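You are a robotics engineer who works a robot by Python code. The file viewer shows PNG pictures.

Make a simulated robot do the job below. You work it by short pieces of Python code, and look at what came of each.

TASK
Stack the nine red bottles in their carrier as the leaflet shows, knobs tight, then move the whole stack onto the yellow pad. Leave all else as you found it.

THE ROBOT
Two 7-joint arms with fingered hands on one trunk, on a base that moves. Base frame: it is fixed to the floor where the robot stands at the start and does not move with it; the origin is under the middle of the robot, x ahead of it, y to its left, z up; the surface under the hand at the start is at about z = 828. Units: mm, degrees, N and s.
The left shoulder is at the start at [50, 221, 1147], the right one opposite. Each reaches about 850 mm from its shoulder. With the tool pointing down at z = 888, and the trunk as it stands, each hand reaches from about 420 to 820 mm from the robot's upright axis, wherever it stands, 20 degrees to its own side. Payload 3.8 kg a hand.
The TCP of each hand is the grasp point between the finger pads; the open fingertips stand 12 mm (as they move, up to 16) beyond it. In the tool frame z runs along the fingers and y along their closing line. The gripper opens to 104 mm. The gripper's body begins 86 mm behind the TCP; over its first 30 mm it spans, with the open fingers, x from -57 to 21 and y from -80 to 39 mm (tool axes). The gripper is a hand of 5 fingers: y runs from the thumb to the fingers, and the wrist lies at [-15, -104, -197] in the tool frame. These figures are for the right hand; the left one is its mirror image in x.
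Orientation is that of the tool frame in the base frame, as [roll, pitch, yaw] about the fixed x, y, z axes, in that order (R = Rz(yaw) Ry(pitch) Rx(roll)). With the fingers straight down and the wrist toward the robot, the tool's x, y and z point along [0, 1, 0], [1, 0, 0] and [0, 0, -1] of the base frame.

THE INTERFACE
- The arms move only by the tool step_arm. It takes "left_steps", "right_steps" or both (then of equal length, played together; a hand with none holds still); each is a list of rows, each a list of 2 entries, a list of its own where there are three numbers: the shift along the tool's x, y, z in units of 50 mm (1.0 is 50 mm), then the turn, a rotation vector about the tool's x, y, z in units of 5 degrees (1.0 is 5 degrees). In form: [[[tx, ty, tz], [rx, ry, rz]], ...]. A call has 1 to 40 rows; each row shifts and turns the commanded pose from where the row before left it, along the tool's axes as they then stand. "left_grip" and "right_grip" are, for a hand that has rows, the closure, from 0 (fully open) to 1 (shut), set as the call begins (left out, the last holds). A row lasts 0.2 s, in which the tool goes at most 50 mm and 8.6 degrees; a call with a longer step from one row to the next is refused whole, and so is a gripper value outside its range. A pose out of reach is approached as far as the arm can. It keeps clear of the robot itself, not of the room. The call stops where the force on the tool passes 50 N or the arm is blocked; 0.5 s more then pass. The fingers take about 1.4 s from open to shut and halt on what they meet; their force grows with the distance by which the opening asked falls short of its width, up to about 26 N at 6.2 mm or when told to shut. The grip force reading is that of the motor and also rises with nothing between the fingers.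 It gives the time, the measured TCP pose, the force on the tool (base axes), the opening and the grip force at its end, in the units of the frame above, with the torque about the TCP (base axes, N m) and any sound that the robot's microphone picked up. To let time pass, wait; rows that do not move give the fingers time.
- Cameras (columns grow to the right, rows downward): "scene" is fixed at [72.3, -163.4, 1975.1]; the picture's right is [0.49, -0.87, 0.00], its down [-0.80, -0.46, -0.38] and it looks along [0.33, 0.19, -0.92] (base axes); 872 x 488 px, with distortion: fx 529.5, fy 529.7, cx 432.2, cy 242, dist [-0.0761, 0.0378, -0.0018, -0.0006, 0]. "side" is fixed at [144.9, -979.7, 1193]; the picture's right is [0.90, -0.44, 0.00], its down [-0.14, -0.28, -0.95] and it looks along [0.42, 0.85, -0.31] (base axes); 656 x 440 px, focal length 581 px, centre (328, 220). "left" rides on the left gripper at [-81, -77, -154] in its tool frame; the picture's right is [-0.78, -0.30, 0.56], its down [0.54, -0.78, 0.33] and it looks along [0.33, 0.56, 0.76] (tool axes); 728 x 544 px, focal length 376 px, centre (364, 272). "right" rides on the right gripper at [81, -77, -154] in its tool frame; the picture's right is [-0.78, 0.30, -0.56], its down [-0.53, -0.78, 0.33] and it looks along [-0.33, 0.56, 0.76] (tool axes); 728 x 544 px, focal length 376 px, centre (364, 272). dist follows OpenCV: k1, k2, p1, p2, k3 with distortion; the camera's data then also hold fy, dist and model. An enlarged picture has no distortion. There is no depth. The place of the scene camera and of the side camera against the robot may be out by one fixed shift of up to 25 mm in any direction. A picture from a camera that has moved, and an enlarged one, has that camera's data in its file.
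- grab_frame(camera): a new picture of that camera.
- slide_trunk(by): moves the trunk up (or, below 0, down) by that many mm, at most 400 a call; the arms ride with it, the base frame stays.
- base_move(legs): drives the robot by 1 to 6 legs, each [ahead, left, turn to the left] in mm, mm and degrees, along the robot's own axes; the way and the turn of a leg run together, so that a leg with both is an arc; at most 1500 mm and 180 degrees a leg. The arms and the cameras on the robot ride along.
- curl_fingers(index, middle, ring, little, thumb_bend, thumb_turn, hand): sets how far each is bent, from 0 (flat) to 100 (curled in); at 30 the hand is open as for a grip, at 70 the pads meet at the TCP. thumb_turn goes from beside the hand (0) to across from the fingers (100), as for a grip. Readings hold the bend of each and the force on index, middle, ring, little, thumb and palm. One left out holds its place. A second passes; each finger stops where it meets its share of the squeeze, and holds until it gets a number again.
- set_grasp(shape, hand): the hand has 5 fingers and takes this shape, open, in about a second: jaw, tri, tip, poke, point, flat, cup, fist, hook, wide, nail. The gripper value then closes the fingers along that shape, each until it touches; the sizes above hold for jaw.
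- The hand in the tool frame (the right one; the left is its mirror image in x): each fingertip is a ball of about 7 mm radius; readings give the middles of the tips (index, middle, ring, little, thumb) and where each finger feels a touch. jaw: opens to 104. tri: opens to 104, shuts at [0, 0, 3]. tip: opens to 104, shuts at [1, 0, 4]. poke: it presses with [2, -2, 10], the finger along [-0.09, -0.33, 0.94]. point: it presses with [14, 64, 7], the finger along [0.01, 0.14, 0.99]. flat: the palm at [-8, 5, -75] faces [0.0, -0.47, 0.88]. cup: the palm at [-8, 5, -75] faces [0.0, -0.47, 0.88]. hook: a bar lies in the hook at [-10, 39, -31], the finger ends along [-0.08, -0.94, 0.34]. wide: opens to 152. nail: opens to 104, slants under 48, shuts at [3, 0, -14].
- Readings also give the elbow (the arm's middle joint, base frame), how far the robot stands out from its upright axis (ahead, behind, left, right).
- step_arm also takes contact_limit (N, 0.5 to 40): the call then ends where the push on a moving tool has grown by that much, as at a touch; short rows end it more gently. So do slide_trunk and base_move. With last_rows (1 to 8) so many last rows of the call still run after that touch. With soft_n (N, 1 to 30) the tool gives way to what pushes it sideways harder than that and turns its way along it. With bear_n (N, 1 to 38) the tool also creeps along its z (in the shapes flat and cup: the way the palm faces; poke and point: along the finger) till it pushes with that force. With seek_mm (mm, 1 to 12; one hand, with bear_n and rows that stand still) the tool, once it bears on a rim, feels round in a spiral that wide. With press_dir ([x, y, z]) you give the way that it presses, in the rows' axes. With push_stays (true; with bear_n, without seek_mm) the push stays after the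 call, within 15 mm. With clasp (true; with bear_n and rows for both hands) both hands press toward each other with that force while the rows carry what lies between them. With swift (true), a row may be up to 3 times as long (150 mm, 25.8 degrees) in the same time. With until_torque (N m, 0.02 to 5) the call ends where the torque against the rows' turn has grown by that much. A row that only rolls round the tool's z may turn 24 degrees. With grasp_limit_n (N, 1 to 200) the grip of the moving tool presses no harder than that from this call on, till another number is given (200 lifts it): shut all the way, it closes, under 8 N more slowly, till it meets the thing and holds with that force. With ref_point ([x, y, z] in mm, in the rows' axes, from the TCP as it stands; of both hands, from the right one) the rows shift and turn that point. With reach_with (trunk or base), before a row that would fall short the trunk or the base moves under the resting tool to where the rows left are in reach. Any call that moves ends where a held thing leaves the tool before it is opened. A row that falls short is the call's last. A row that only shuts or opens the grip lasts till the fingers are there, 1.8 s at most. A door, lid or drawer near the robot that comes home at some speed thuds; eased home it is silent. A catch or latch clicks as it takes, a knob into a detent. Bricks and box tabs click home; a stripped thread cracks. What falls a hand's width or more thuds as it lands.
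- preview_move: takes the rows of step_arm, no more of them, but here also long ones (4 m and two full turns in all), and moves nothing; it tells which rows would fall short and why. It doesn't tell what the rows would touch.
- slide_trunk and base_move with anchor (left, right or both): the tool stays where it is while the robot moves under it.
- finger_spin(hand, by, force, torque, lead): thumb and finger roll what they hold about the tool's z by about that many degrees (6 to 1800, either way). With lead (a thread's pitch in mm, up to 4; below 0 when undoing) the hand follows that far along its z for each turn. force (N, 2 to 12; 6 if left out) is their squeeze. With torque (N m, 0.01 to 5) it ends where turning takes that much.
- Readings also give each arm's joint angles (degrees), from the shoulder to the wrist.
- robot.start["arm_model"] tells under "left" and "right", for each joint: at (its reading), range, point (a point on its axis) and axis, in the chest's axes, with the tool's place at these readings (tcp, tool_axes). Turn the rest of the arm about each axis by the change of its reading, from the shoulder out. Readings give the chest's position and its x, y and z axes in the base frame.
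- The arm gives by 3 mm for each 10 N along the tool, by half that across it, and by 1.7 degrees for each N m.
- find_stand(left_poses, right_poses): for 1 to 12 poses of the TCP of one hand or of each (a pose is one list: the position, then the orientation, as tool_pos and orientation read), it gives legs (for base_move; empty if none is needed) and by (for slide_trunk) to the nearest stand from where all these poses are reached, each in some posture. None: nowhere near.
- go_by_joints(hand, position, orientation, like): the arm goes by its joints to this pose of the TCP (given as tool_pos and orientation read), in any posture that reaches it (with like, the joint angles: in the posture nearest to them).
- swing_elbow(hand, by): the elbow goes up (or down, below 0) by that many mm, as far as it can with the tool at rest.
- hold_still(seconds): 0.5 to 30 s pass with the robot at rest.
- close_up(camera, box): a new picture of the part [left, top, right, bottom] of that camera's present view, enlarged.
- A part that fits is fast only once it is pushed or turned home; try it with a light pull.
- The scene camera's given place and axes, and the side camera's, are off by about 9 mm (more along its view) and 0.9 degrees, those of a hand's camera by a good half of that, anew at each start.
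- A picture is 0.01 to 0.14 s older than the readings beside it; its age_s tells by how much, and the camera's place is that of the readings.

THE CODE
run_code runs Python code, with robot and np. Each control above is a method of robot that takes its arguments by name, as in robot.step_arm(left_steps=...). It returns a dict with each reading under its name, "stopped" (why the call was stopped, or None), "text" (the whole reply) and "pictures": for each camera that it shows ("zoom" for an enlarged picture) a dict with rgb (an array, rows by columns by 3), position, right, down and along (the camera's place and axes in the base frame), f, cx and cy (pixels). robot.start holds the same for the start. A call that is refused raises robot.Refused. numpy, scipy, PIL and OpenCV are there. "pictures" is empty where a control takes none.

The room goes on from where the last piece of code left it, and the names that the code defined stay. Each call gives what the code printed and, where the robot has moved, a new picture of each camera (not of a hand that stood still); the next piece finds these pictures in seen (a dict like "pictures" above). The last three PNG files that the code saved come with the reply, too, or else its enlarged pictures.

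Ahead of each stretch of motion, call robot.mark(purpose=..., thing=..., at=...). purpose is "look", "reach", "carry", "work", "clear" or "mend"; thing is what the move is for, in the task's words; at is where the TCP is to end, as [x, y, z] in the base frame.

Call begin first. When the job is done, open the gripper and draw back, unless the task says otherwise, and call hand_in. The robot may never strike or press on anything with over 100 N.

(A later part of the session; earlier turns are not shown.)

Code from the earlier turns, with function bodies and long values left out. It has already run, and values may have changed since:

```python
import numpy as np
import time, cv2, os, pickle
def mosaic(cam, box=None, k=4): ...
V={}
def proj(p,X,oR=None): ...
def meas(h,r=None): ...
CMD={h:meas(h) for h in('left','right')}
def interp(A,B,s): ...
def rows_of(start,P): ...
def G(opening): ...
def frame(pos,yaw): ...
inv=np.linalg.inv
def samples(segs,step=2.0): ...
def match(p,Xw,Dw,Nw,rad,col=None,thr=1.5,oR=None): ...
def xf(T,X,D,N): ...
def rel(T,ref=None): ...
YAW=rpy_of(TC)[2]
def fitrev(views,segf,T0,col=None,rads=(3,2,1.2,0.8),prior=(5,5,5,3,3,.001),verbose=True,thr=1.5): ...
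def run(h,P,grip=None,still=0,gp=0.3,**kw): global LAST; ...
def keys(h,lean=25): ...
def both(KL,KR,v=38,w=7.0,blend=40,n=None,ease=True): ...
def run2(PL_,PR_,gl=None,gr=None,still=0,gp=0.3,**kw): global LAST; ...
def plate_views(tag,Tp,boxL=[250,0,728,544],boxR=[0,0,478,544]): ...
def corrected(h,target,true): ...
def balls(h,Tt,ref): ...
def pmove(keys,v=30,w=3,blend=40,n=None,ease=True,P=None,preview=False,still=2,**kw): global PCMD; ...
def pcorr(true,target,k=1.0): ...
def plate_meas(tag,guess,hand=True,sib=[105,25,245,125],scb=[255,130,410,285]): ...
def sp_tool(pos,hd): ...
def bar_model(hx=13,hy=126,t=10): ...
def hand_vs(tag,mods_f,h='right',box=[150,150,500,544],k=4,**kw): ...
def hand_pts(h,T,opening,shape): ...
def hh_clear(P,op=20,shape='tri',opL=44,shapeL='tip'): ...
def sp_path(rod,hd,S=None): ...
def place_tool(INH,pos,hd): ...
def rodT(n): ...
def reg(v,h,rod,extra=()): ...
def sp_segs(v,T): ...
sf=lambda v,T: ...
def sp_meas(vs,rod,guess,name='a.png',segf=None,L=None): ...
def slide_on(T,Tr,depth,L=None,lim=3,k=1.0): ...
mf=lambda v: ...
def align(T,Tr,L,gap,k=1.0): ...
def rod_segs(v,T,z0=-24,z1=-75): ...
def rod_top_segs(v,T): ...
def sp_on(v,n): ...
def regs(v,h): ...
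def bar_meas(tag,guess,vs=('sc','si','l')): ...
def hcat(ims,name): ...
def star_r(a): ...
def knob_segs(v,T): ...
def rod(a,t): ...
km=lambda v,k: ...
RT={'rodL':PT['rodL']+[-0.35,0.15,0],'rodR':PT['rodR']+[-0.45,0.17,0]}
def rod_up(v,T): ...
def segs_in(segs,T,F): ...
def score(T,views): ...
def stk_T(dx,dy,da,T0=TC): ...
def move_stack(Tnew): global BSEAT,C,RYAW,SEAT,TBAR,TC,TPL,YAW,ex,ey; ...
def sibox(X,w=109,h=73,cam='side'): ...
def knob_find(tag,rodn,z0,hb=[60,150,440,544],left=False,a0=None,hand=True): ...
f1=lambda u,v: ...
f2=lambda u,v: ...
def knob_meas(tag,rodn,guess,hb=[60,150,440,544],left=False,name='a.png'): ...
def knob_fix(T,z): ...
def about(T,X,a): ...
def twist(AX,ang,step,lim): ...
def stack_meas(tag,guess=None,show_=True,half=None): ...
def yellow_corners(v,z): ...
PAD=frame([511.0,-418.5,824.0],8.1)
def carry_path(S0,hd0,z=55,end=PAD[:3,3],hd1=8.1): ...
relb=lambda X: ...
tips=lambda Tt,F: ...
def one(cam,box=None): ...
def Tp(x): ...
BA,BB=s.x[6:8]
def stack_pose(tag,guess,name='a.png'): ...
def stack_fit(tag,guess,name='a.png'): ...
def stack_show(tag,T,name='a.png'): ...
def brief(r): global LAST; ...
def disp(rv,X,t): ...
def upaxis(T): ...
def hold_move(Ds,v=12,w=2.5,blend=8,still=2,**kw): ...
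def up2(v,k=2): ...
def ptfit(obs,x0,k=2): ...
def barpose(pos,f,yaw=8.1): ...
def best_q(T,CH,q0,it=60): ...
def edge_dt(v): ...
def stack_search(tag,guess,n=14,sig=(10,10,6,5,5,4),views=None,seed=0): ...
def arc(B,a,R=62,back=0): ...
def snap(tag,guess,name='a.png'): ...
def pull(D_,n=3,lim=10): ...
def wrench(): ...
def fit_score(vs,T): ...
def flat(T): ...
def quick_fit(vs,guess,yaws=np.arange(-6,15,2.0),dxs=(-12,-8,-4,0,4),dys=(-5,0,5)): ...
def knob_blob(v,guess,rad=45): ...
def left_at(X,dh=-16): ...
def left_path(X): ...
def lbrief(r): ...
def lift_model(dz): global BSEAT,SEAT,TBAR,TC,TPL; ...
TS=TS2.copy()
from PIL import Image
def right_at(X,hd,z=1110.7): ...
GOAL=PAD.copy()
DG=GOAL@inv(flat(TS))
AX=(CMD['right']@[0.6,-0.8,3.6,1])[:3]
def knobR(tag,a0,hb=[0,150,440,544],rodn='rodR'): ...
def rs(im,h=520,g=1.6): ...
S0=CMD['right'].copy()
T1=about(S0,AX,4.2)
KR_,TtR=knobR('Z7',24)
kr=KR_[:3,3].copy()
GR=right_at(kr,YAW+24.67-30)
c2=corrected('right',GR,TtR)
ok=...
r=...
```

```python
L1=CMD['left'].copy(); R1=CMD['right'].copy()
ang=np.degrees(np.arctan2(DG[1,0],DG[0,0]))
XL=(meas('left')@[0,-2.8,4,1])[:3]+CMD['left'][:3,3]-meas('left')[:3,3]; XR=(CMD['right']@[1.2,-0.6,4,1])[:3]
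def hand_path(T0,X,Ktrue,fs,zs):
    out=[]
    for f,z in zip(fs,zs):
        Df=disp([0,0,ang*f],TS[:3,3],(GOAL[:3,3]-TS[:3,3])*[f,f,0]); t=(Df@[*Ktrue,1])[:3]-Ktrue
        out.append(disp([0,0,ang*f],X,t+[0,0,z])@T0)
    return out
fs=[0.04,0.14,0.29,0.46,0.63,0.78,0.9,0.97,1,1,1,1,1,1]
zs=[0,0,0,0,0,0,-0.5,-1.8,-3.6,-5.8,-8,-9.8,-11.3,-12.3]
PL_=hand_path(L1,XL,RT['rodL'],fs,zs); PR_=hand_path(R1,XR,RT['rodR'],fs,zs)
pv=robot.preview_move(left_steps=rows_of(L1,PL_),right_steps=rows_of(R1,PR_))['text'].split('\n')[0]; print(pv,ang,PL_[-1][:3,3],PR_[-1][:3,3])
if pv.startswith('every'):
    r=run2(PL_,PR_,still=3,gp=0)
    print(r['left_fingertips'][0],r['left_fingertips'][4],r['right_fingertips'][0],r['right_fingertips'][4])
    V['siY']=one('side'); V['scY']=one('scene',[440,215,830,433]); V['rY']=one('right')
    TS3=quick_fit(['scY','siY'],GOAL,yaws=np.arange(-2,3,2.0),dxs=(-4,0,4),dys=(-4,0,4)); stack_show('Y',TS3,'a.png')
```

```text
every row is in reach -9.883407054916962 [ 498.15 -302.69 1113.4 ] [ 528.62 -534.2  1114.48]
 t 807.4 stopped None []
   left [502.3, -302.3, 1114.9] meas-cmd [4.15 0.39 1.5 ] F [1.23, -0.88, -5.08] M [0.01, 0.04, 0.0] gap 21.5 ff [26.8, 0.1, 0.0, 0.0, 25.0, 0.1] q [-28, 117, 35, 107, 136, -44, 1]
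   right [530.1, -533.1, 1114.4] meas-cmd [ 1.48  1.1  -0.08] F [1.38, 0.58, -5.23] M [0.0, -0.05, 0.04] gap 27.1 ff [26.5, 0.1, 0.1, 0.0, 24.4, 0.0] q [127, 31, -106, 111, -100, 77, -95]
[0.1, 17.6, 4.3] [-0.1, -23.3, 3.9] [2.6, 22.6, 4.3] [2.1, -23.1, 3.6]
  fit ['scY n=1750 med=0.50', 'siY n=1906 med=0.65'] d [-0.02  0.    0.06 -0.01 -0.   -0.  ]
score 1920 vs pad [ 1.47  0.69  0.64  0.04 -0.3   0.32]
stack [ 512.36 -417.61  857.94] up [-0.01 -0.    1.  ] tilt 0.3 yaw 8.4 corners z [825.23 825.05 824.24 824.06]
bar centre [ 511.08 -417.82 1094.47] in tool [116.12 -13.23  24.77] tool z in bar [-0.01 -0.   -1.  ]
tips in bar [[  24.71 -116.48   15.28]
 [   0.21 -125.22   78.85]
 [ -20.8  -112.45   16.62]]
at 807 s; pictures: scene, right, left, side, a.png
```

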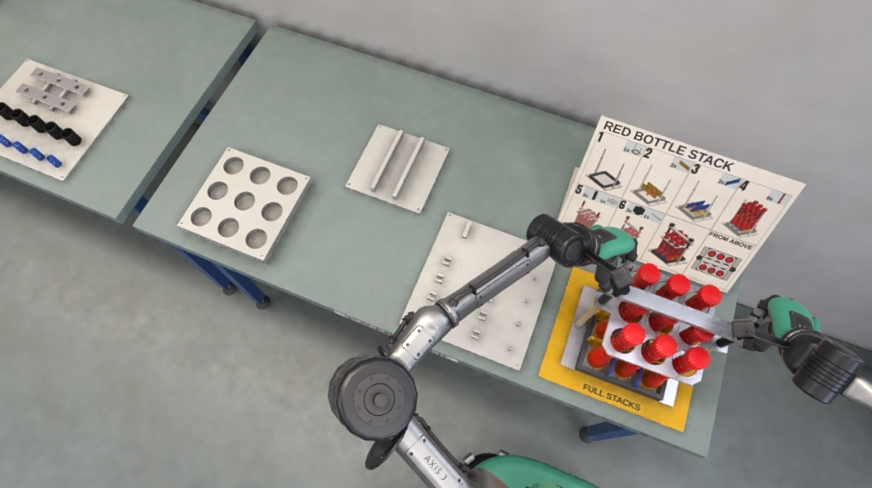

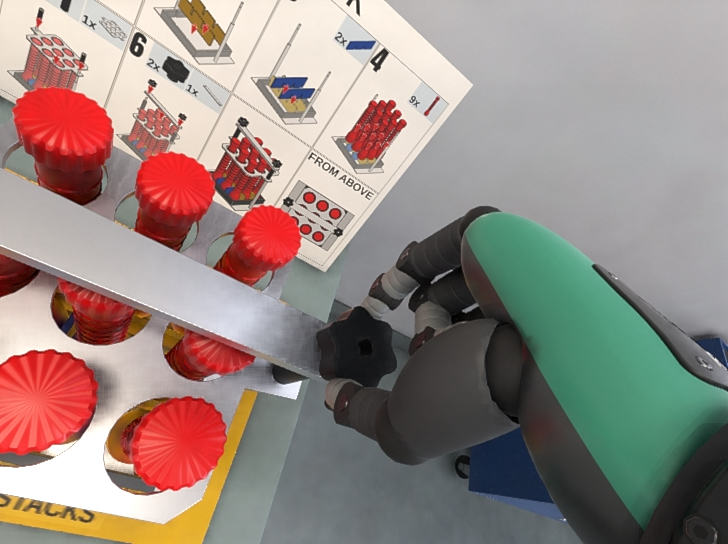

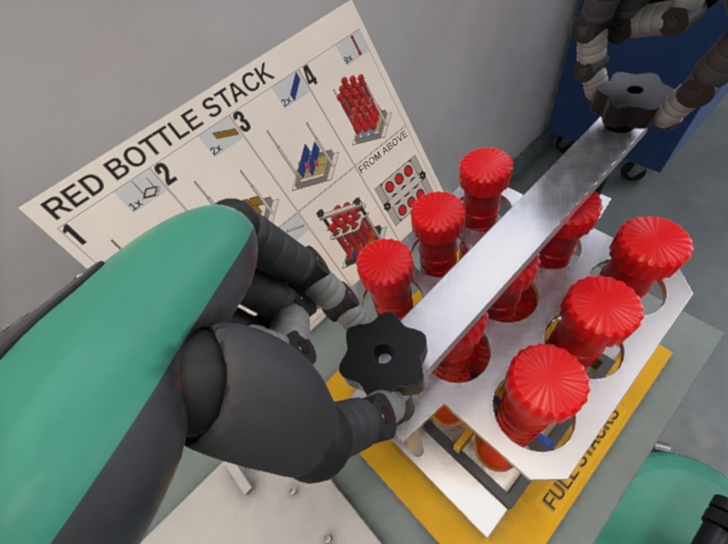

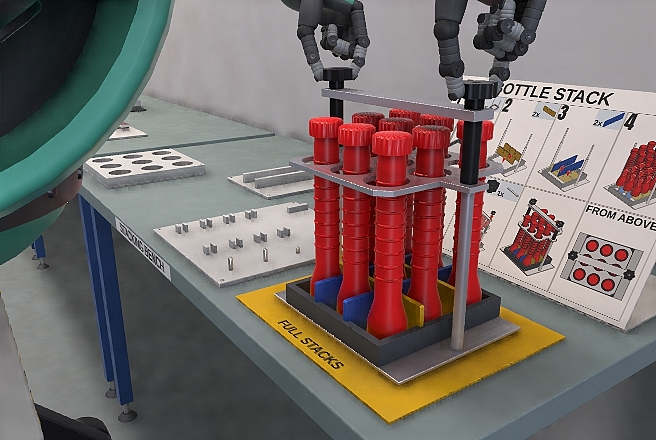

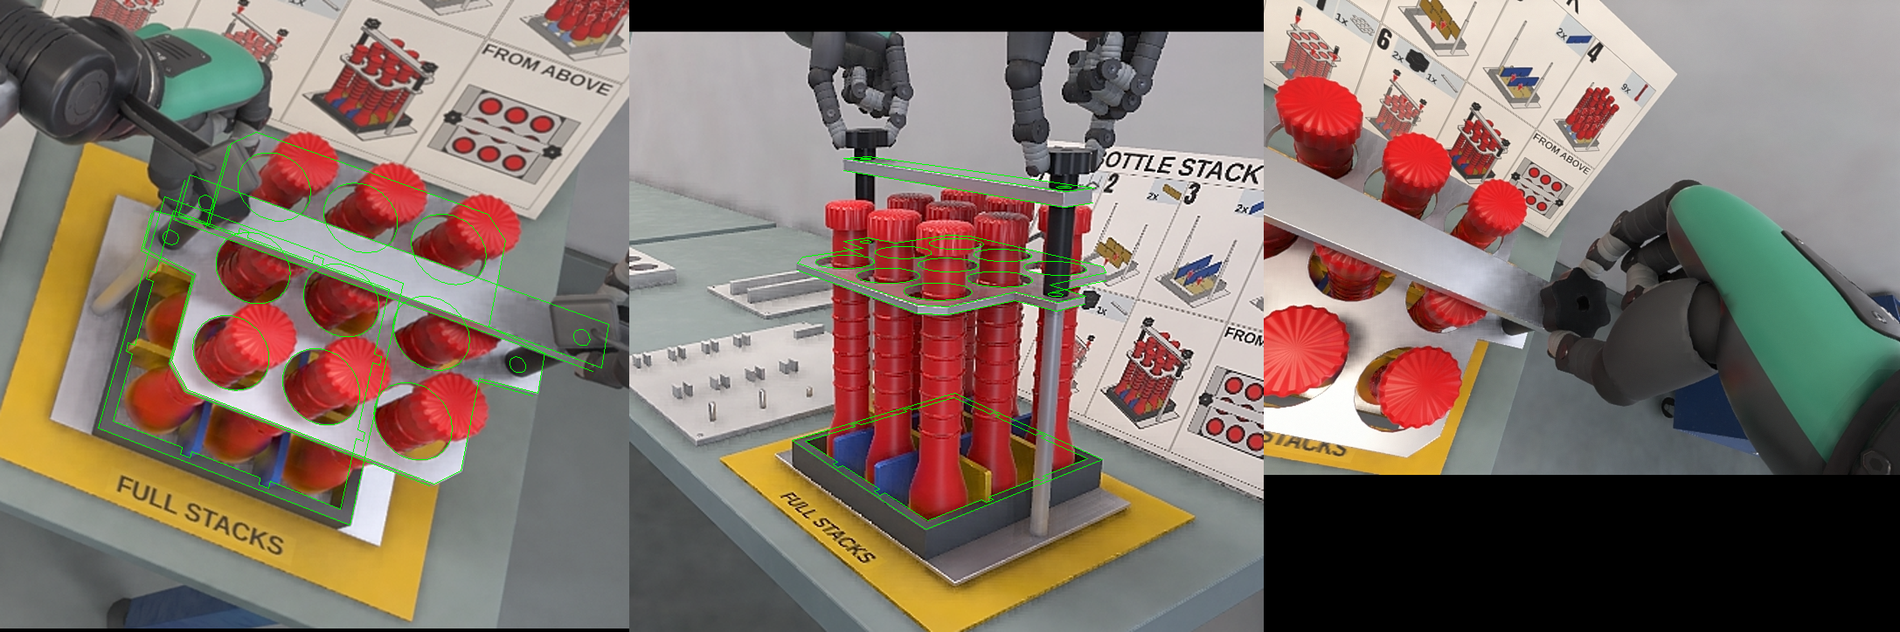

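```python
L1=CMD['left'].copy(); R1=CMD['right'].copy()
def sh(t): 
    U=np.eye(4); U[:3,3]=t; return U
r=run2([sh([0.3*f,0,-2.2*f])@L1 for f in(0.5,1)],[sh([0.4*f,0,-2.0*f])@R1 for f in(0.5,1)],still=2,gp=0)
XL=(CMD['left']@[0,-2.8,4,1])[:3]
S0=CMD['left'].copy(); PT_=[about(S0,XL,-3.0*(i+1)) for i in range(9)]
print(robot.preview_move(left_steps=rows_of(S0,PT_))['text'].split('\n')[0], r['left_torque'])
```

```text
t 808.3 stopped None []
   left [502.9, -302.5, 1113.8] meas-cmd [4.45 0.19 2.6 ] F [3.83, -0.26, -1.33] M [0.03, 0.06, -0.01] gap 21.8 ff [28.2, 0.1, 0.0, 0.0, 24.5, 0.0] q [-28, 117, 35, 106, 136, -44, 1]
   right [530.5, -533.1, 1113.9] meas-cmd [1.48 1.1  1.42] F [1.23, -0.19, -1.81] M [0.0, -0.04, 0.02] gap 26.9 ff [26.5, 0.1, 0.1, 0.0, 25.1, 0.1] q [127, 31, -106, 110, -101, 77, -95]
every row is in reach [0.03, 0.06, -0.01]
at 808 s; pictures: scene, side
```

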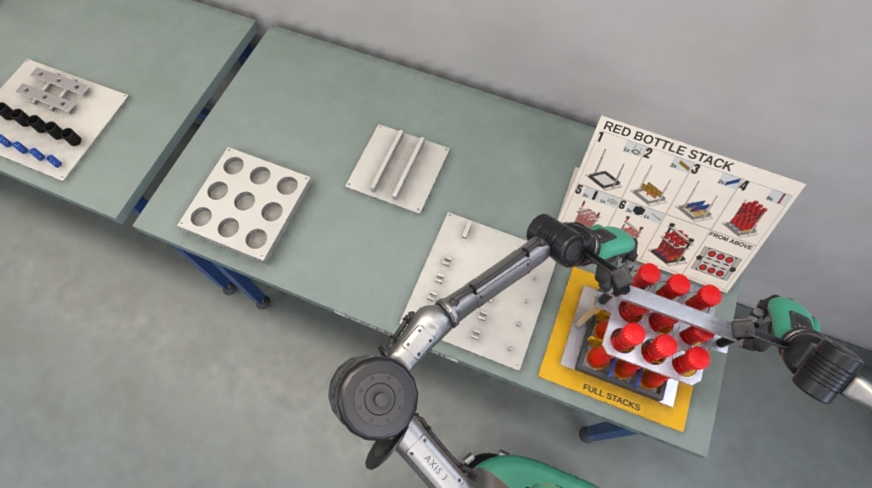

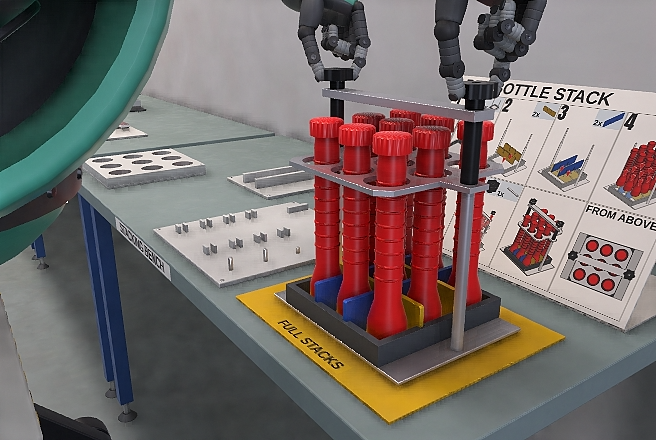

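```python
robot.mark(purpose='work',thing='left knob: turn tight',at=[float(x) for x in CMD['left'][:3,3]])
PT_=[sh([min(1.6,0.8*(i+1)),0,-min(0.6,0.3*(i+1))])@about(S0,XL,-3.0*(i+1)) for i in range(10)]
M0=meas('left')
r=robot.step_arm(left_steps=rows_of(S0,PT_),until_torque=0.7); LAST=r
M=meas('left'); a=np.degrees(np.arctan2(*(M[:3,:3]@M0[:3,:3].T)[[1,0],0])); CMD['left']=M.copy()
print(r['stopped'],'turned',a)
for h in('left','right'): print(h,r[h+'_tool_pos'],r[h+'_ft_force'],r[h+'_torque'],r[h+'_finger forces'],r[h+'_fingertips'][0],r[h+'_fingertips'][4],r[h+'_joint angles'])
```

```text
stopped in row 7 (left hand): the torque grew by the amount asked; the commanded pose is now the measured one turned -16.314840661299517
left [506.1, -301.9, 1112.6] [3.0, -1.6, -7.9] [0.0, -0.05, 0.57] [32.4, 0.0, 0.1, 0.0, 30.8, 0.0] [0.7, 17.0, 3.1] [-5.8, -23.5, 4.7] [-40.7, 120.1, 45.2, 95.5, 147.7, -54.7, -21.7]
right [529.3, -533.4, 1115.3] [-1.8, -0.2, -7.8] [-0.02, -0.04, 0.03] [24.1, 0.0, 0.0, 0.0, 25.6, 0.1] [1.3, 22.7, 3.6] [2.1, -23.1, 3.6] [127.4, 30.9, -106.0, 110.6, -100.3, 77.4, -94.7]
at 811 s; pictures: scene, left, side
```

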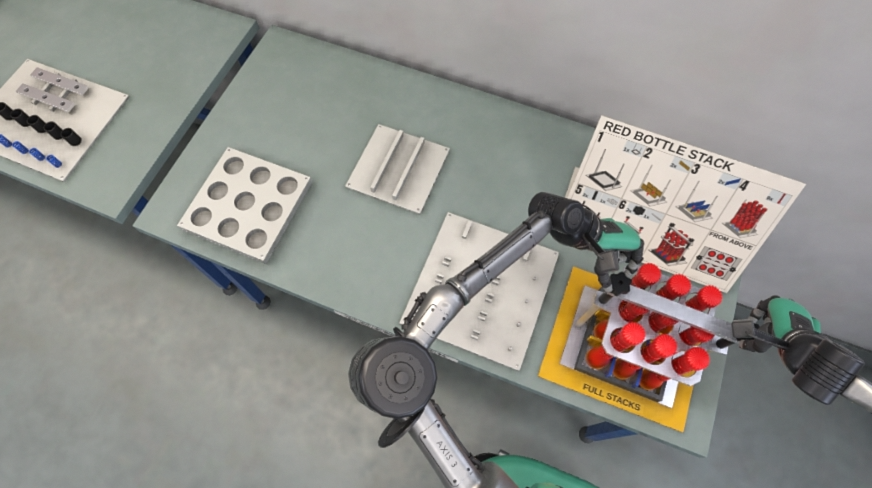

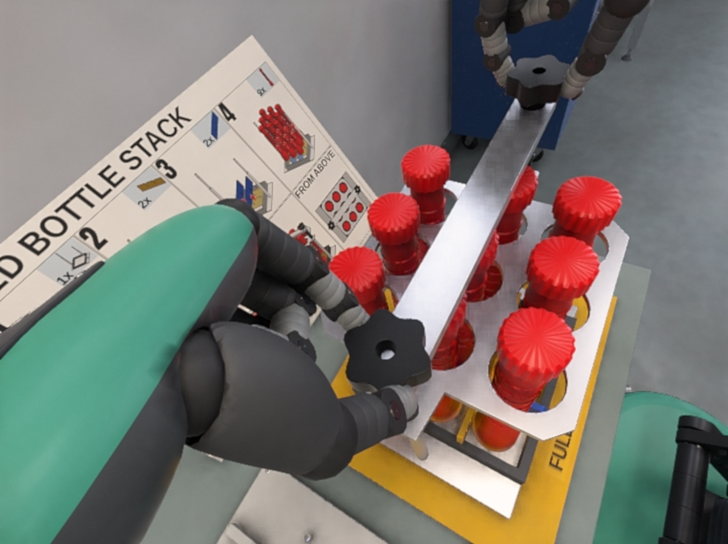

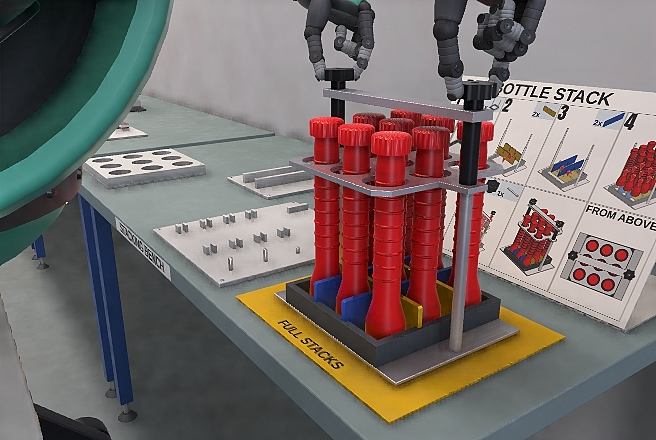

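```python
CMD['right']=meas('right'); L1=CMD['left'].copy(); R1=CMD['right'].copy(); XL=(L1@[-2.5,-3.2,4,1])[:3]
robot.mark(purpose='carry',thing='the whole stack, down on the yellow pad',at=[float(x) for x in R1[:3,3]-[0,0,4]])
fs=[0.2,0.5,0.8,1]
r=run2([sh([0.5*f,0,-4.2*f])@about(L1,XL,9*f) for f in fs],[sh([0,0,-4.2*f])@R1 for f in fs],still=3,gp=0)
```

```text
t 812.3 stopped None []
   left [504.4, -303.1, 1113.9] meas-cmd [-1.91 -1.94  5.5 ] F [0.66, -3.25, 1.21] M [0.02, 0.19, 0.34] gap 22.5 ff [29.4, 0.0, 0.0, 0.1, 28.0, 0.1] q [-35, 118, 41, 101, 142, -49, -11]
   !! far from the commanded pose
   right [529.5, -533.2, 1114.8] meas-cmd [0.2 0.2 3.7] F [-0.68, -1.35, -0.09] M [-0.02, 0.01, 0.0] gap 26.9 ff [25.1, 0.0, 0.1, 0.1, 25.2, 0.0] q [127, 31, -106, 110, -101, 77, -94]
at 812 s; pictures: scene, left, side
```

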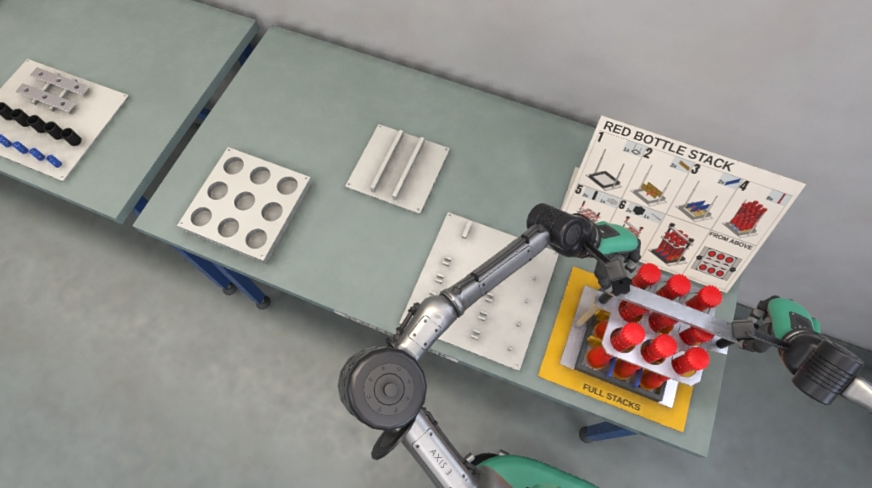

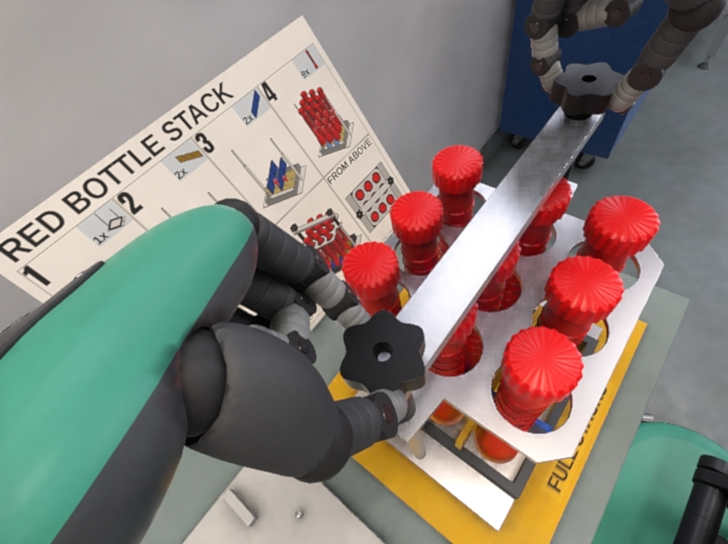

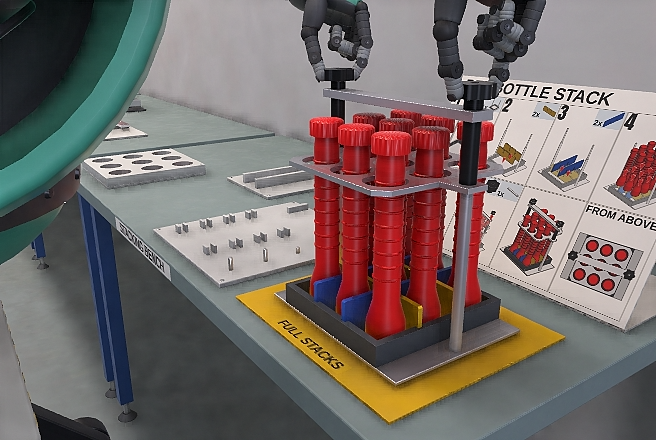

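```python
CMD['left']=meas('left'); CMD['right']=meas('right'); L1=CMD['left'].copy(); R1=CMD['right'].copy()
LE=about(sh([-75,85,95])@L1,(sh([-75,85,95])@L1)[:3,3],22); RE=about(sh([-55,-85,85])@R1,(sh([-55,-85,85])@R1)[:3,3],8)
PL_,PR_=both([sh([0,0,45])@L1,LE],[sh([0,0,45])@R1,RE],v=28,w=6,blend=18)
PL_=[L1]*4+PL_; PR_=[R1]*4+PR_
pv=robot.preview_move(left_steps=rows_of(L1,PL_),right_steps=rows_of(R1,PR_))['text'].split('\n')[0]; print(pv,len(PL_))
for a,b in zip(PL_,PR_): print(a[:3,3],b[:3,3])
if pv.startswith('every'):
    robot.mark(purpose='clear',thing='the stack on the yellow pad',at=[float(x) for x in RE[:3,3]])
    r=run2(PL_,PR_,gl=G(64),gr=G(64))
```

```text
every row is in reach 12
[ 504.4 -303.1 1113.9] [ 529.5 -533.2 1114.8]
[ 504.4 -303.1 1113.9] [ 529.5 -533.2 1114.8]
[ 504.4 -303.1 1113.9] [ 529.5 -533.2 1114.8]
[ 504.4 -303.1 1113.9] [ 529.5 -533.2 1114.8]
[ 504.4  -303.1  1124.22] [ 529.5  -533.2  1124.16]
[ 504.15 -302.81 1146.12] [ 529.46 -533.26 1144.05]
[ 494.19 -291.52 1165.68] [ 523.44 -542.57 1163.59]
[ 478.58 -273.84 1176.11] [ 511.75 -560.64 1172.71]
[ 462.97 -256.14 1186.52] [ 499.92 -578.91 1181.31]
[ 447.35 -238.45 1196.93] [ 488.1  -597.19 1189.91]
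[ 434.86 -224.29 1205.26] [ 478.64 -611.8  1196.79]
[ 429.4 -218.1 1208.9] [ 474.5 -618.2 1199.8]
 t 818.0 stopped None []
   left [427.8, -215.4, 1203.4] meas-cmd [-1.6  2.7 -5.5] F [0.1, -0.8, 0.2] M [-0.02, 0.0, 0.03] gap 64.1 ff [0.0, 0.1, 0.0, 0.0, 0.0, 0.0] q [-1, 91, 34, 112, 114, -72, 23]
   !! far from the commanded pose
   right [475.7, -617.1, 1195.1] meas-cmd [ 1.2  1.1 -4.7] F [-0.1, 0.2, -0.6] M [0.0, 0.0, -0.01] gap 65.2 ff [0.0, 0.1, 0.1, 0.0, 0.0, 0.0] q [137, 51, -99, 123, -89, 82, -111]
at 818 s; pictures: scene, right, left, side
```

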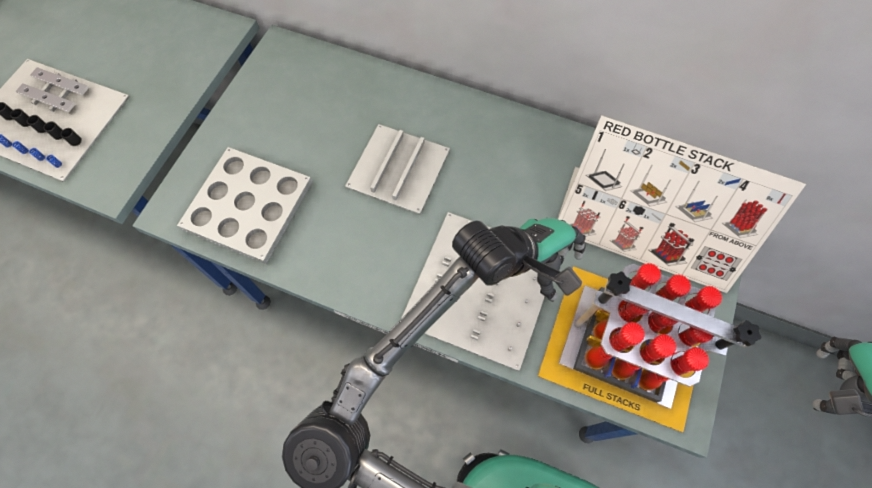

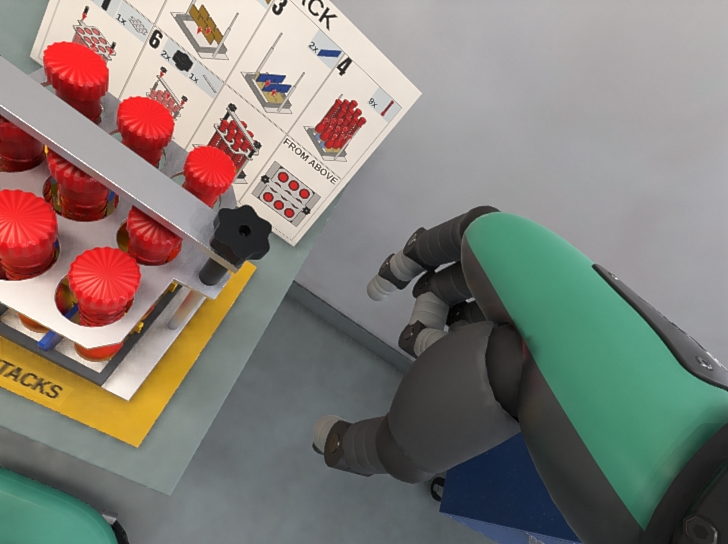

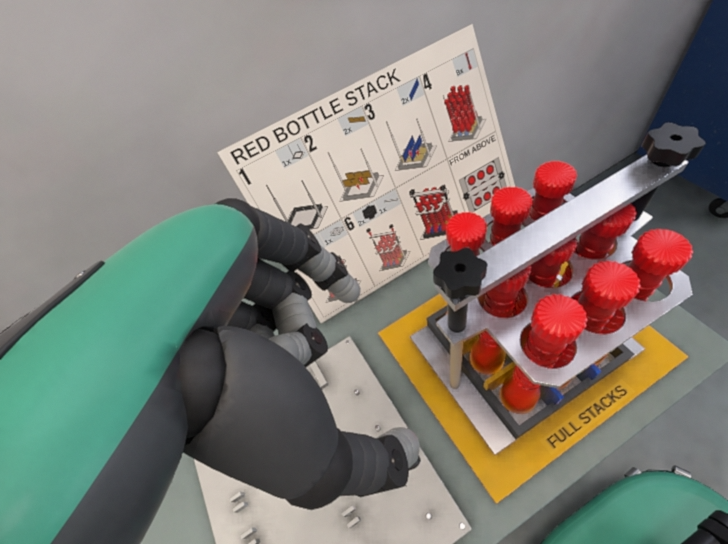

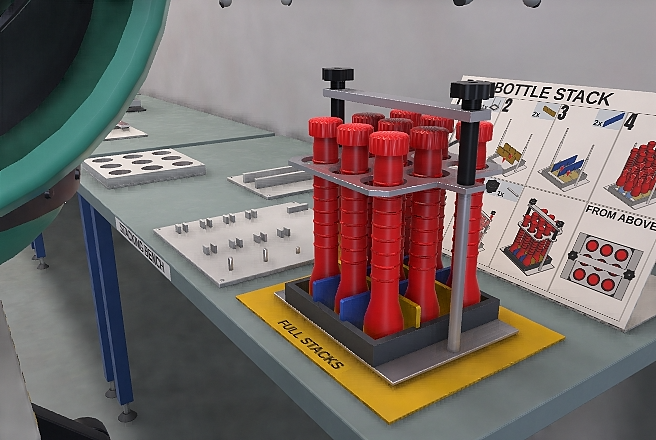

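```python
V['siX']=mosaic('side',[250,50,560,400],4); V['scX']=mosaic('scene',[520,240,780,440],5); V['rX']=mosaic('right',[0,20,300,460],3); V['lX']=mosaic('left',[370,110,728,510],3)
V['siY']=one('side'); V['scY']=one('scene',[440,215,830,433])
TS4=quick_fit(['scY','siY'],TS3,yaws=np.arange(-2,3,2.0),dxs=(-3,0,3),dys=(-3,0,3))
print('corners',[np.round((inv(PAD)@TS4@[sx*BA,sy*BB,-33.3,1])[:3],1).tolist() for sx in(-1,1) for sy in(-1,1)])
Image.fromarray(V['siX']['rgb']).save('a.png'); Image.fromarray(V['scX']['rgb']).save('b.png')
hcat([Image.fromarray(V['lX']['rgb']),Image.fromarray(V['rX']['rgb'])],'c.png')
```

```text
fit ['scY n=1766 med=0.47', 'siY n=1905 med=0.64'] d [-0.   -0.08  0.03 -0.03  0.   -0.02]
score 1963 vs pad [-0.52  1.36  0.16  0.08  0.06 -1.11]
corners [[-98.4, -120.1, 0.1], [-93.6, 126.6, 0.4], [92.5, -123.8, -0.1], [97.3, 122.9, 0.2]]
at 818 s; pictures: a.png, b.png, c.png
```

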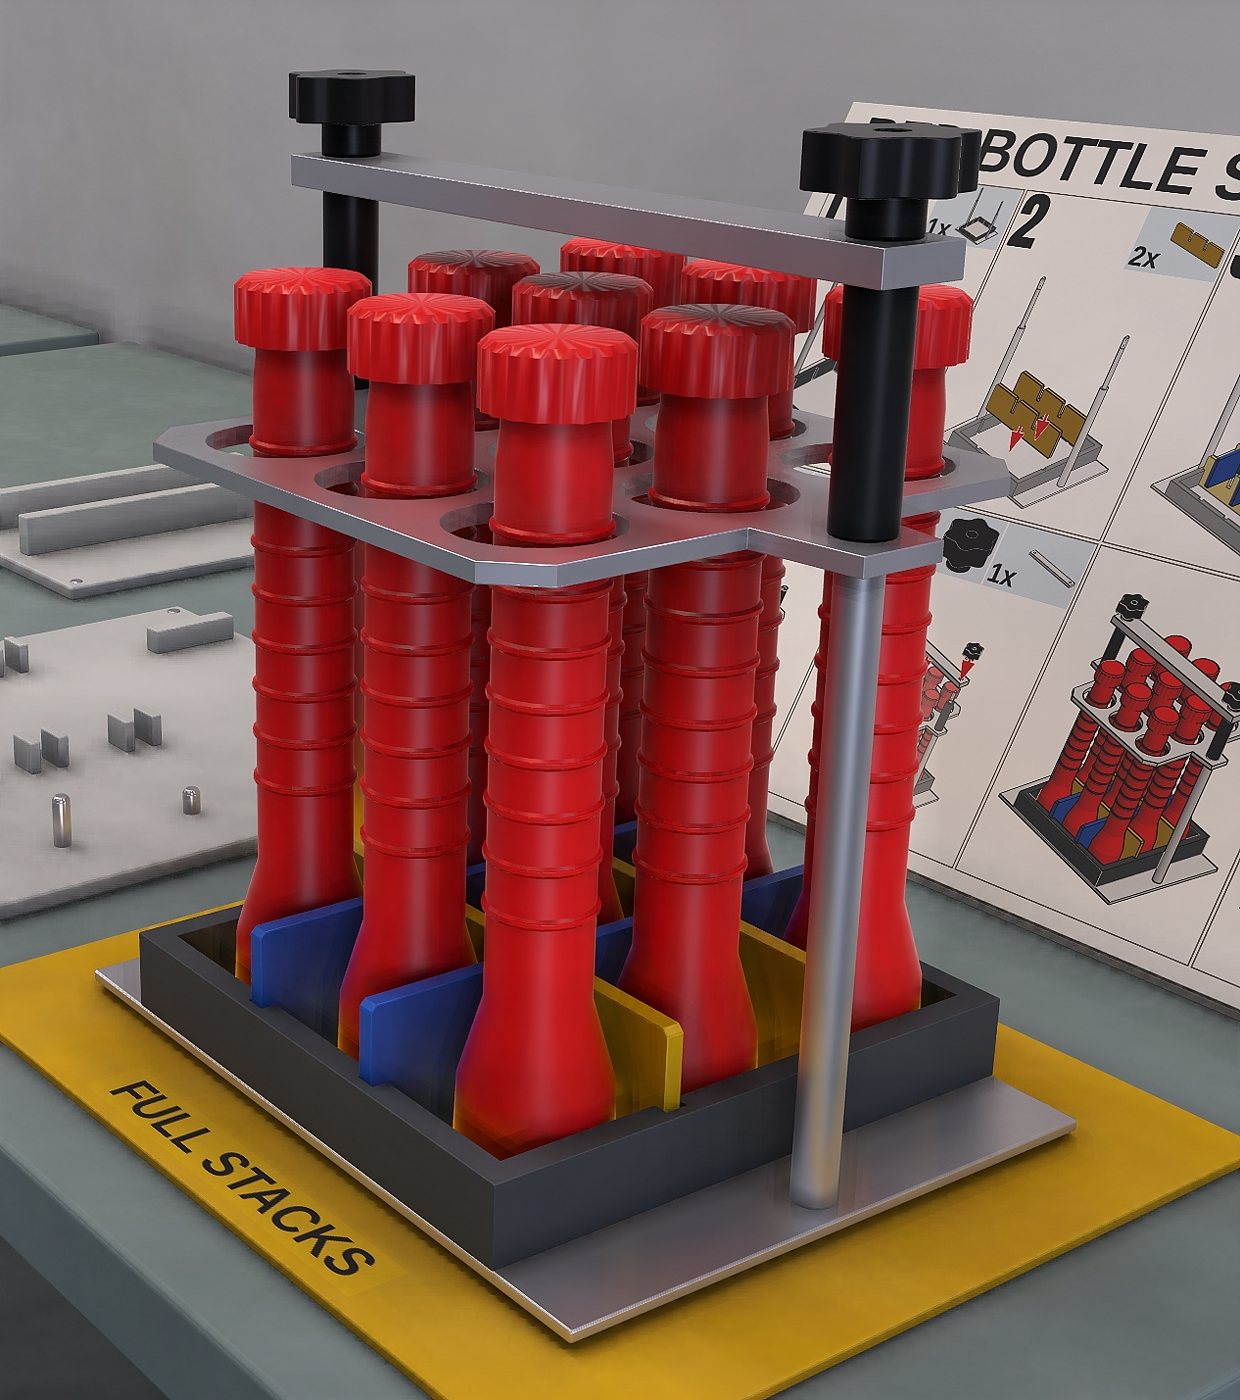

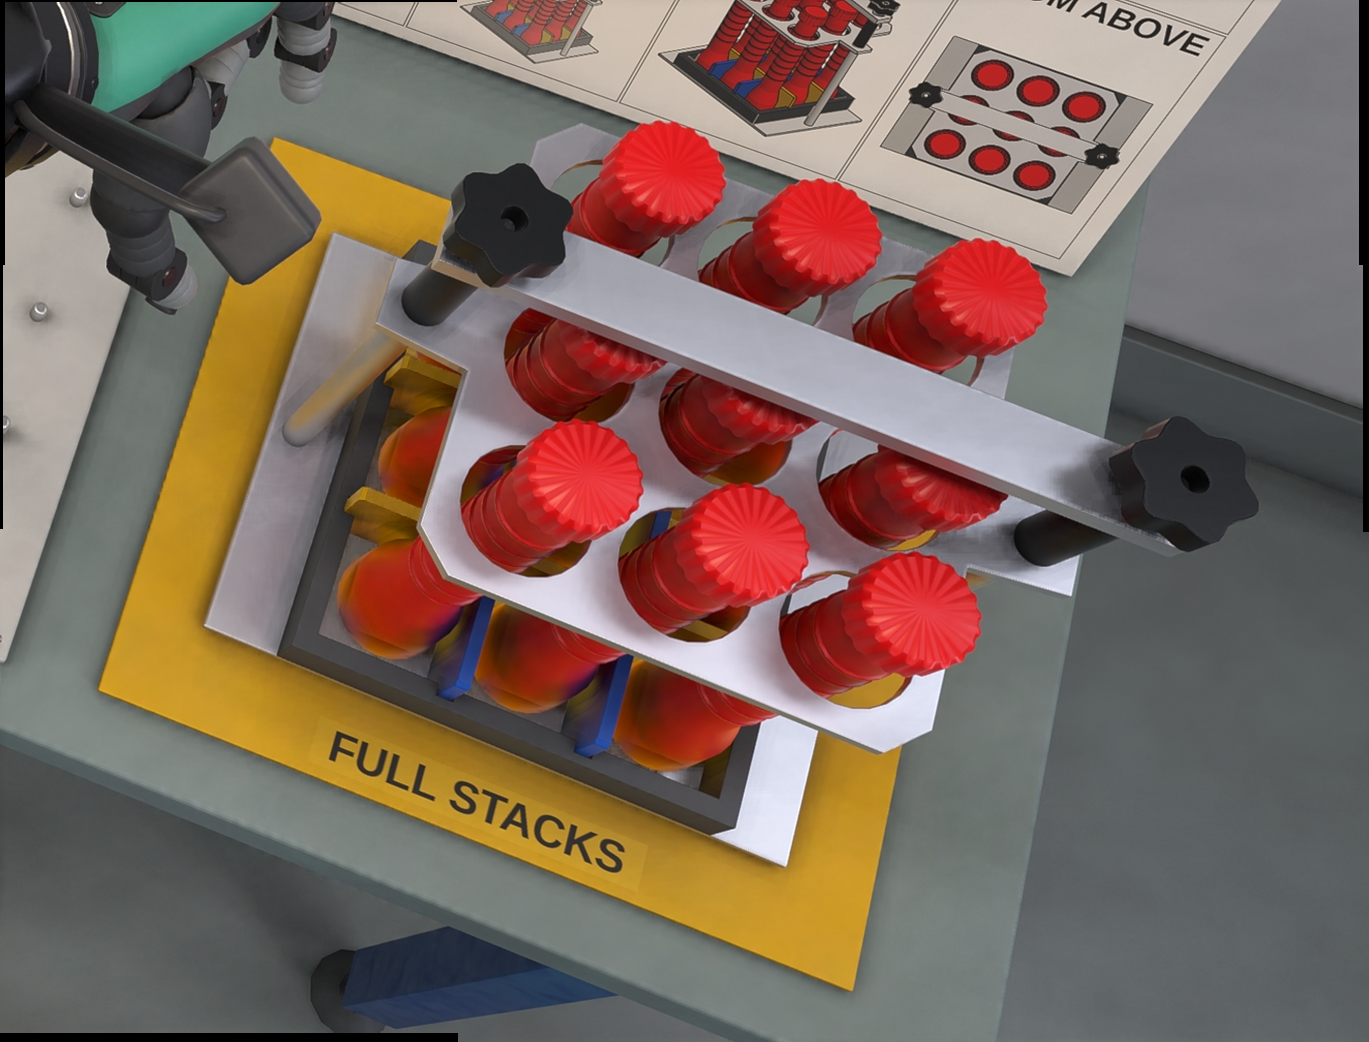

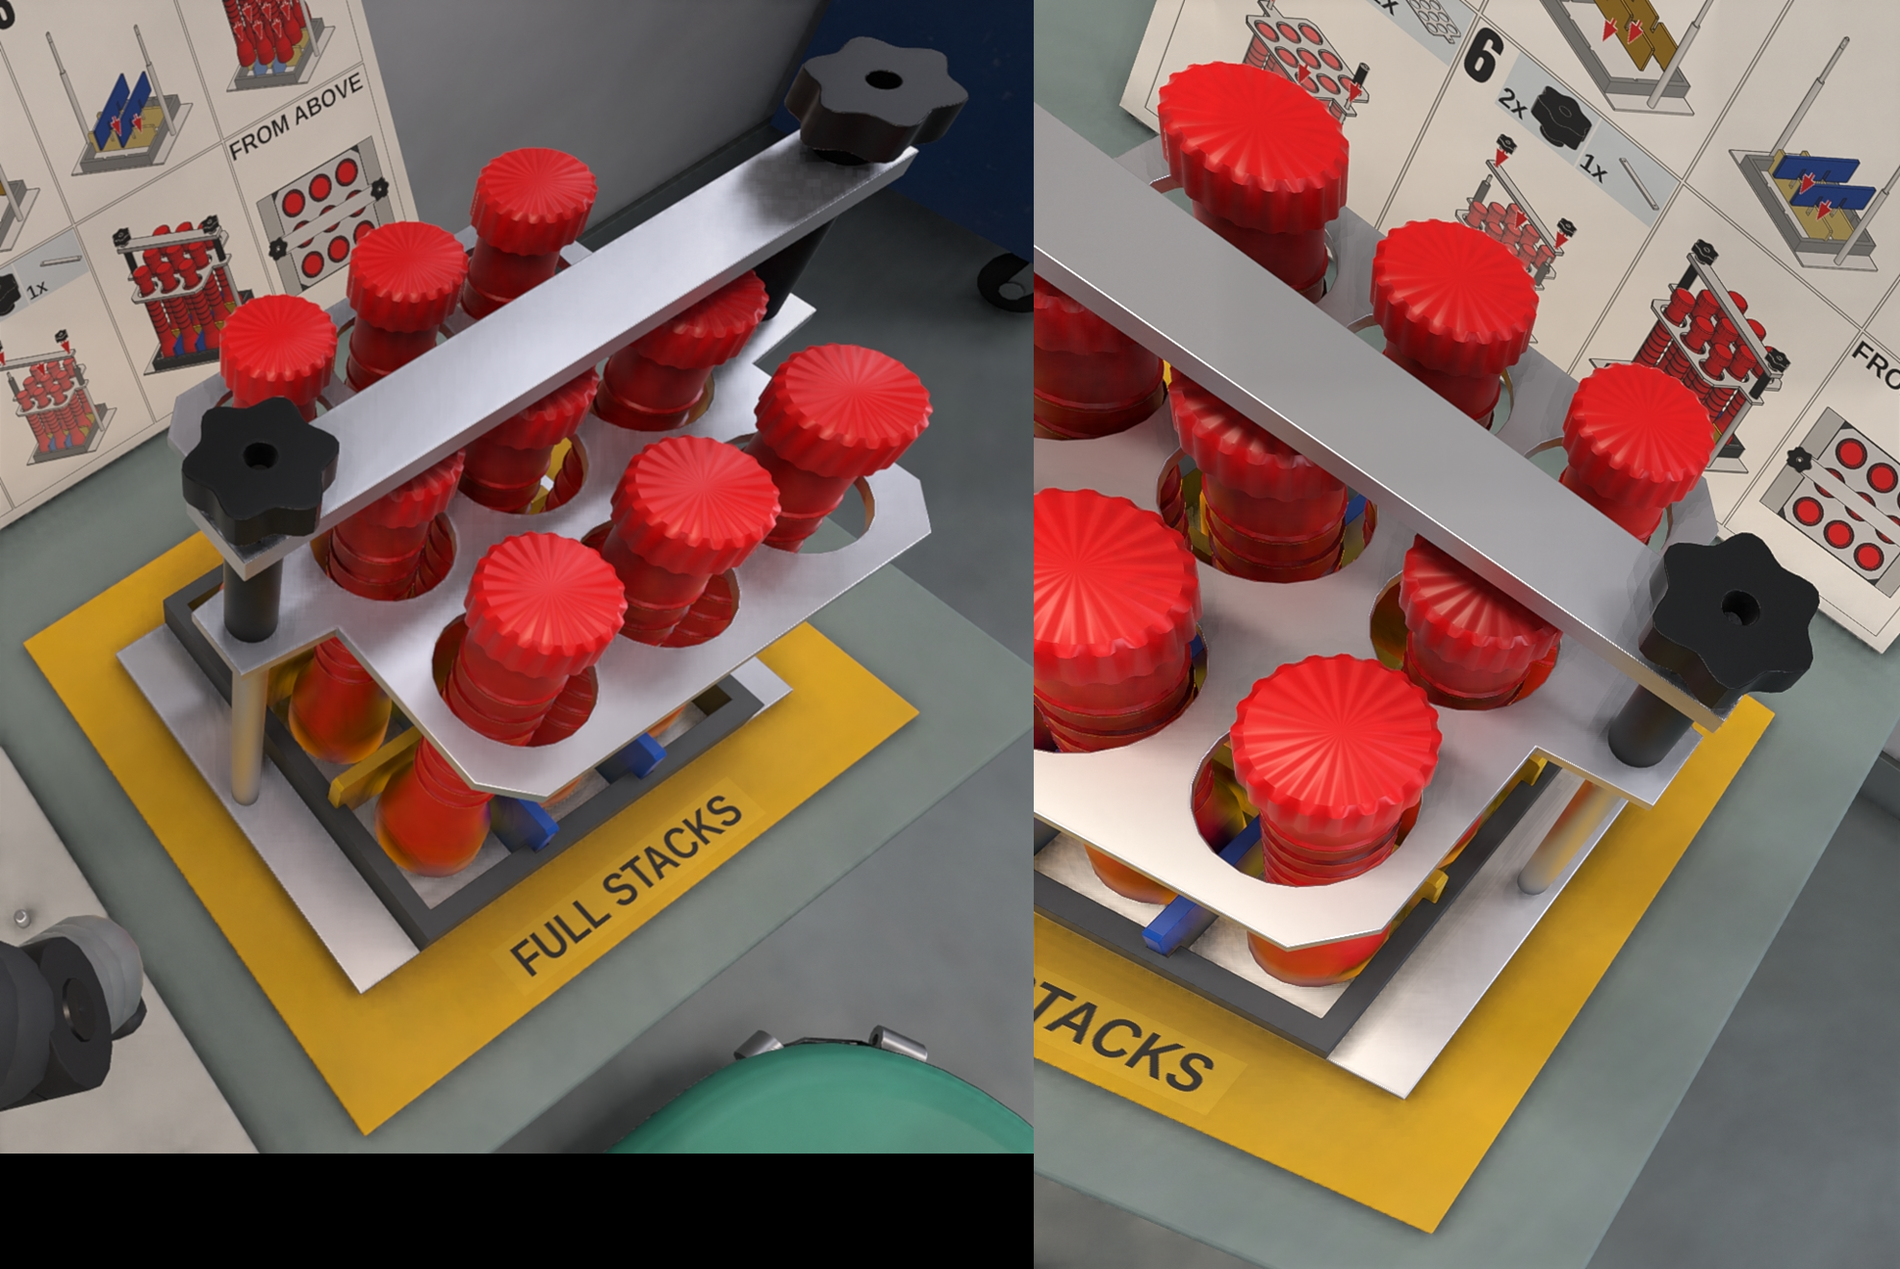

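```python
TS=TS4.copy(); move_stack(TS)
for rodn,a0 in(('rodL',5.6),('rodR',24.6)):
    v='scX'; res=[]
    for a in np.arange(0,60,2):
        G_=frame(RT[rodn]+[0,0,8.1],YAW+a); p=V[v]; X,D,N=xf(G_,*samples(knob_segs(v,G_),1.5)); ok,m,n=match(p,X,D,N,6.0,None,3.0)
        res.append((np.exp(-(((proj(p,X)-m)*n).sum(1)[ok]/4)**2).sum(),a))
    T=fitrev(['scX','siX'],knob_segs,frame(RT[rodn]+[0,0,8.1],YAW+max(res)[1]),None,rads=(2,1.2,0.8),prior=(1,1,2,0.5,0.5,8),verbose=False)
    print(rodn,rel(T,frame(RT[rodn],YAW)),'before',a0)
st=robot.start['pictures']; now=robot.grab_frame(camera='scene')['pictures']['scene']['rgb']; now2=robot.grab_frame(camera='side')['pictures']['side']['rgb']
a=np.concatenate([st['scene']['rgb'],now],1); b=np.concatenate([st['side']['rgb'],now2],1)
Image.fromarray(a).save('a.png'); Image.fromarray(b).save('b.png')
d=cv2.addWeighted(st['scene']['rgb'],0.5,now,0.5,0); Image.fromarray(cv2.resize(d,None,fx=2,fy=2,interpolation=cv2.INTER_CUBIC)).save('c.png')
```

```text
stack now [ 510.3  -417.23  857.43] yaw 6.99 {'rodL': array([ 495.32, -305.49, 1110.39]), 'rodR': array([ 523.74, -529.67, 1110.37])}
rodL [ 1.2  -1.08  8.43 -0.16  0.04  5.33] before 5.6
rodR [ 0.37 -0.61  8.35 -0.14 -0.16 24.55] before 24.6
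at 818 s; pictures: a.png, b.png, c.png
```

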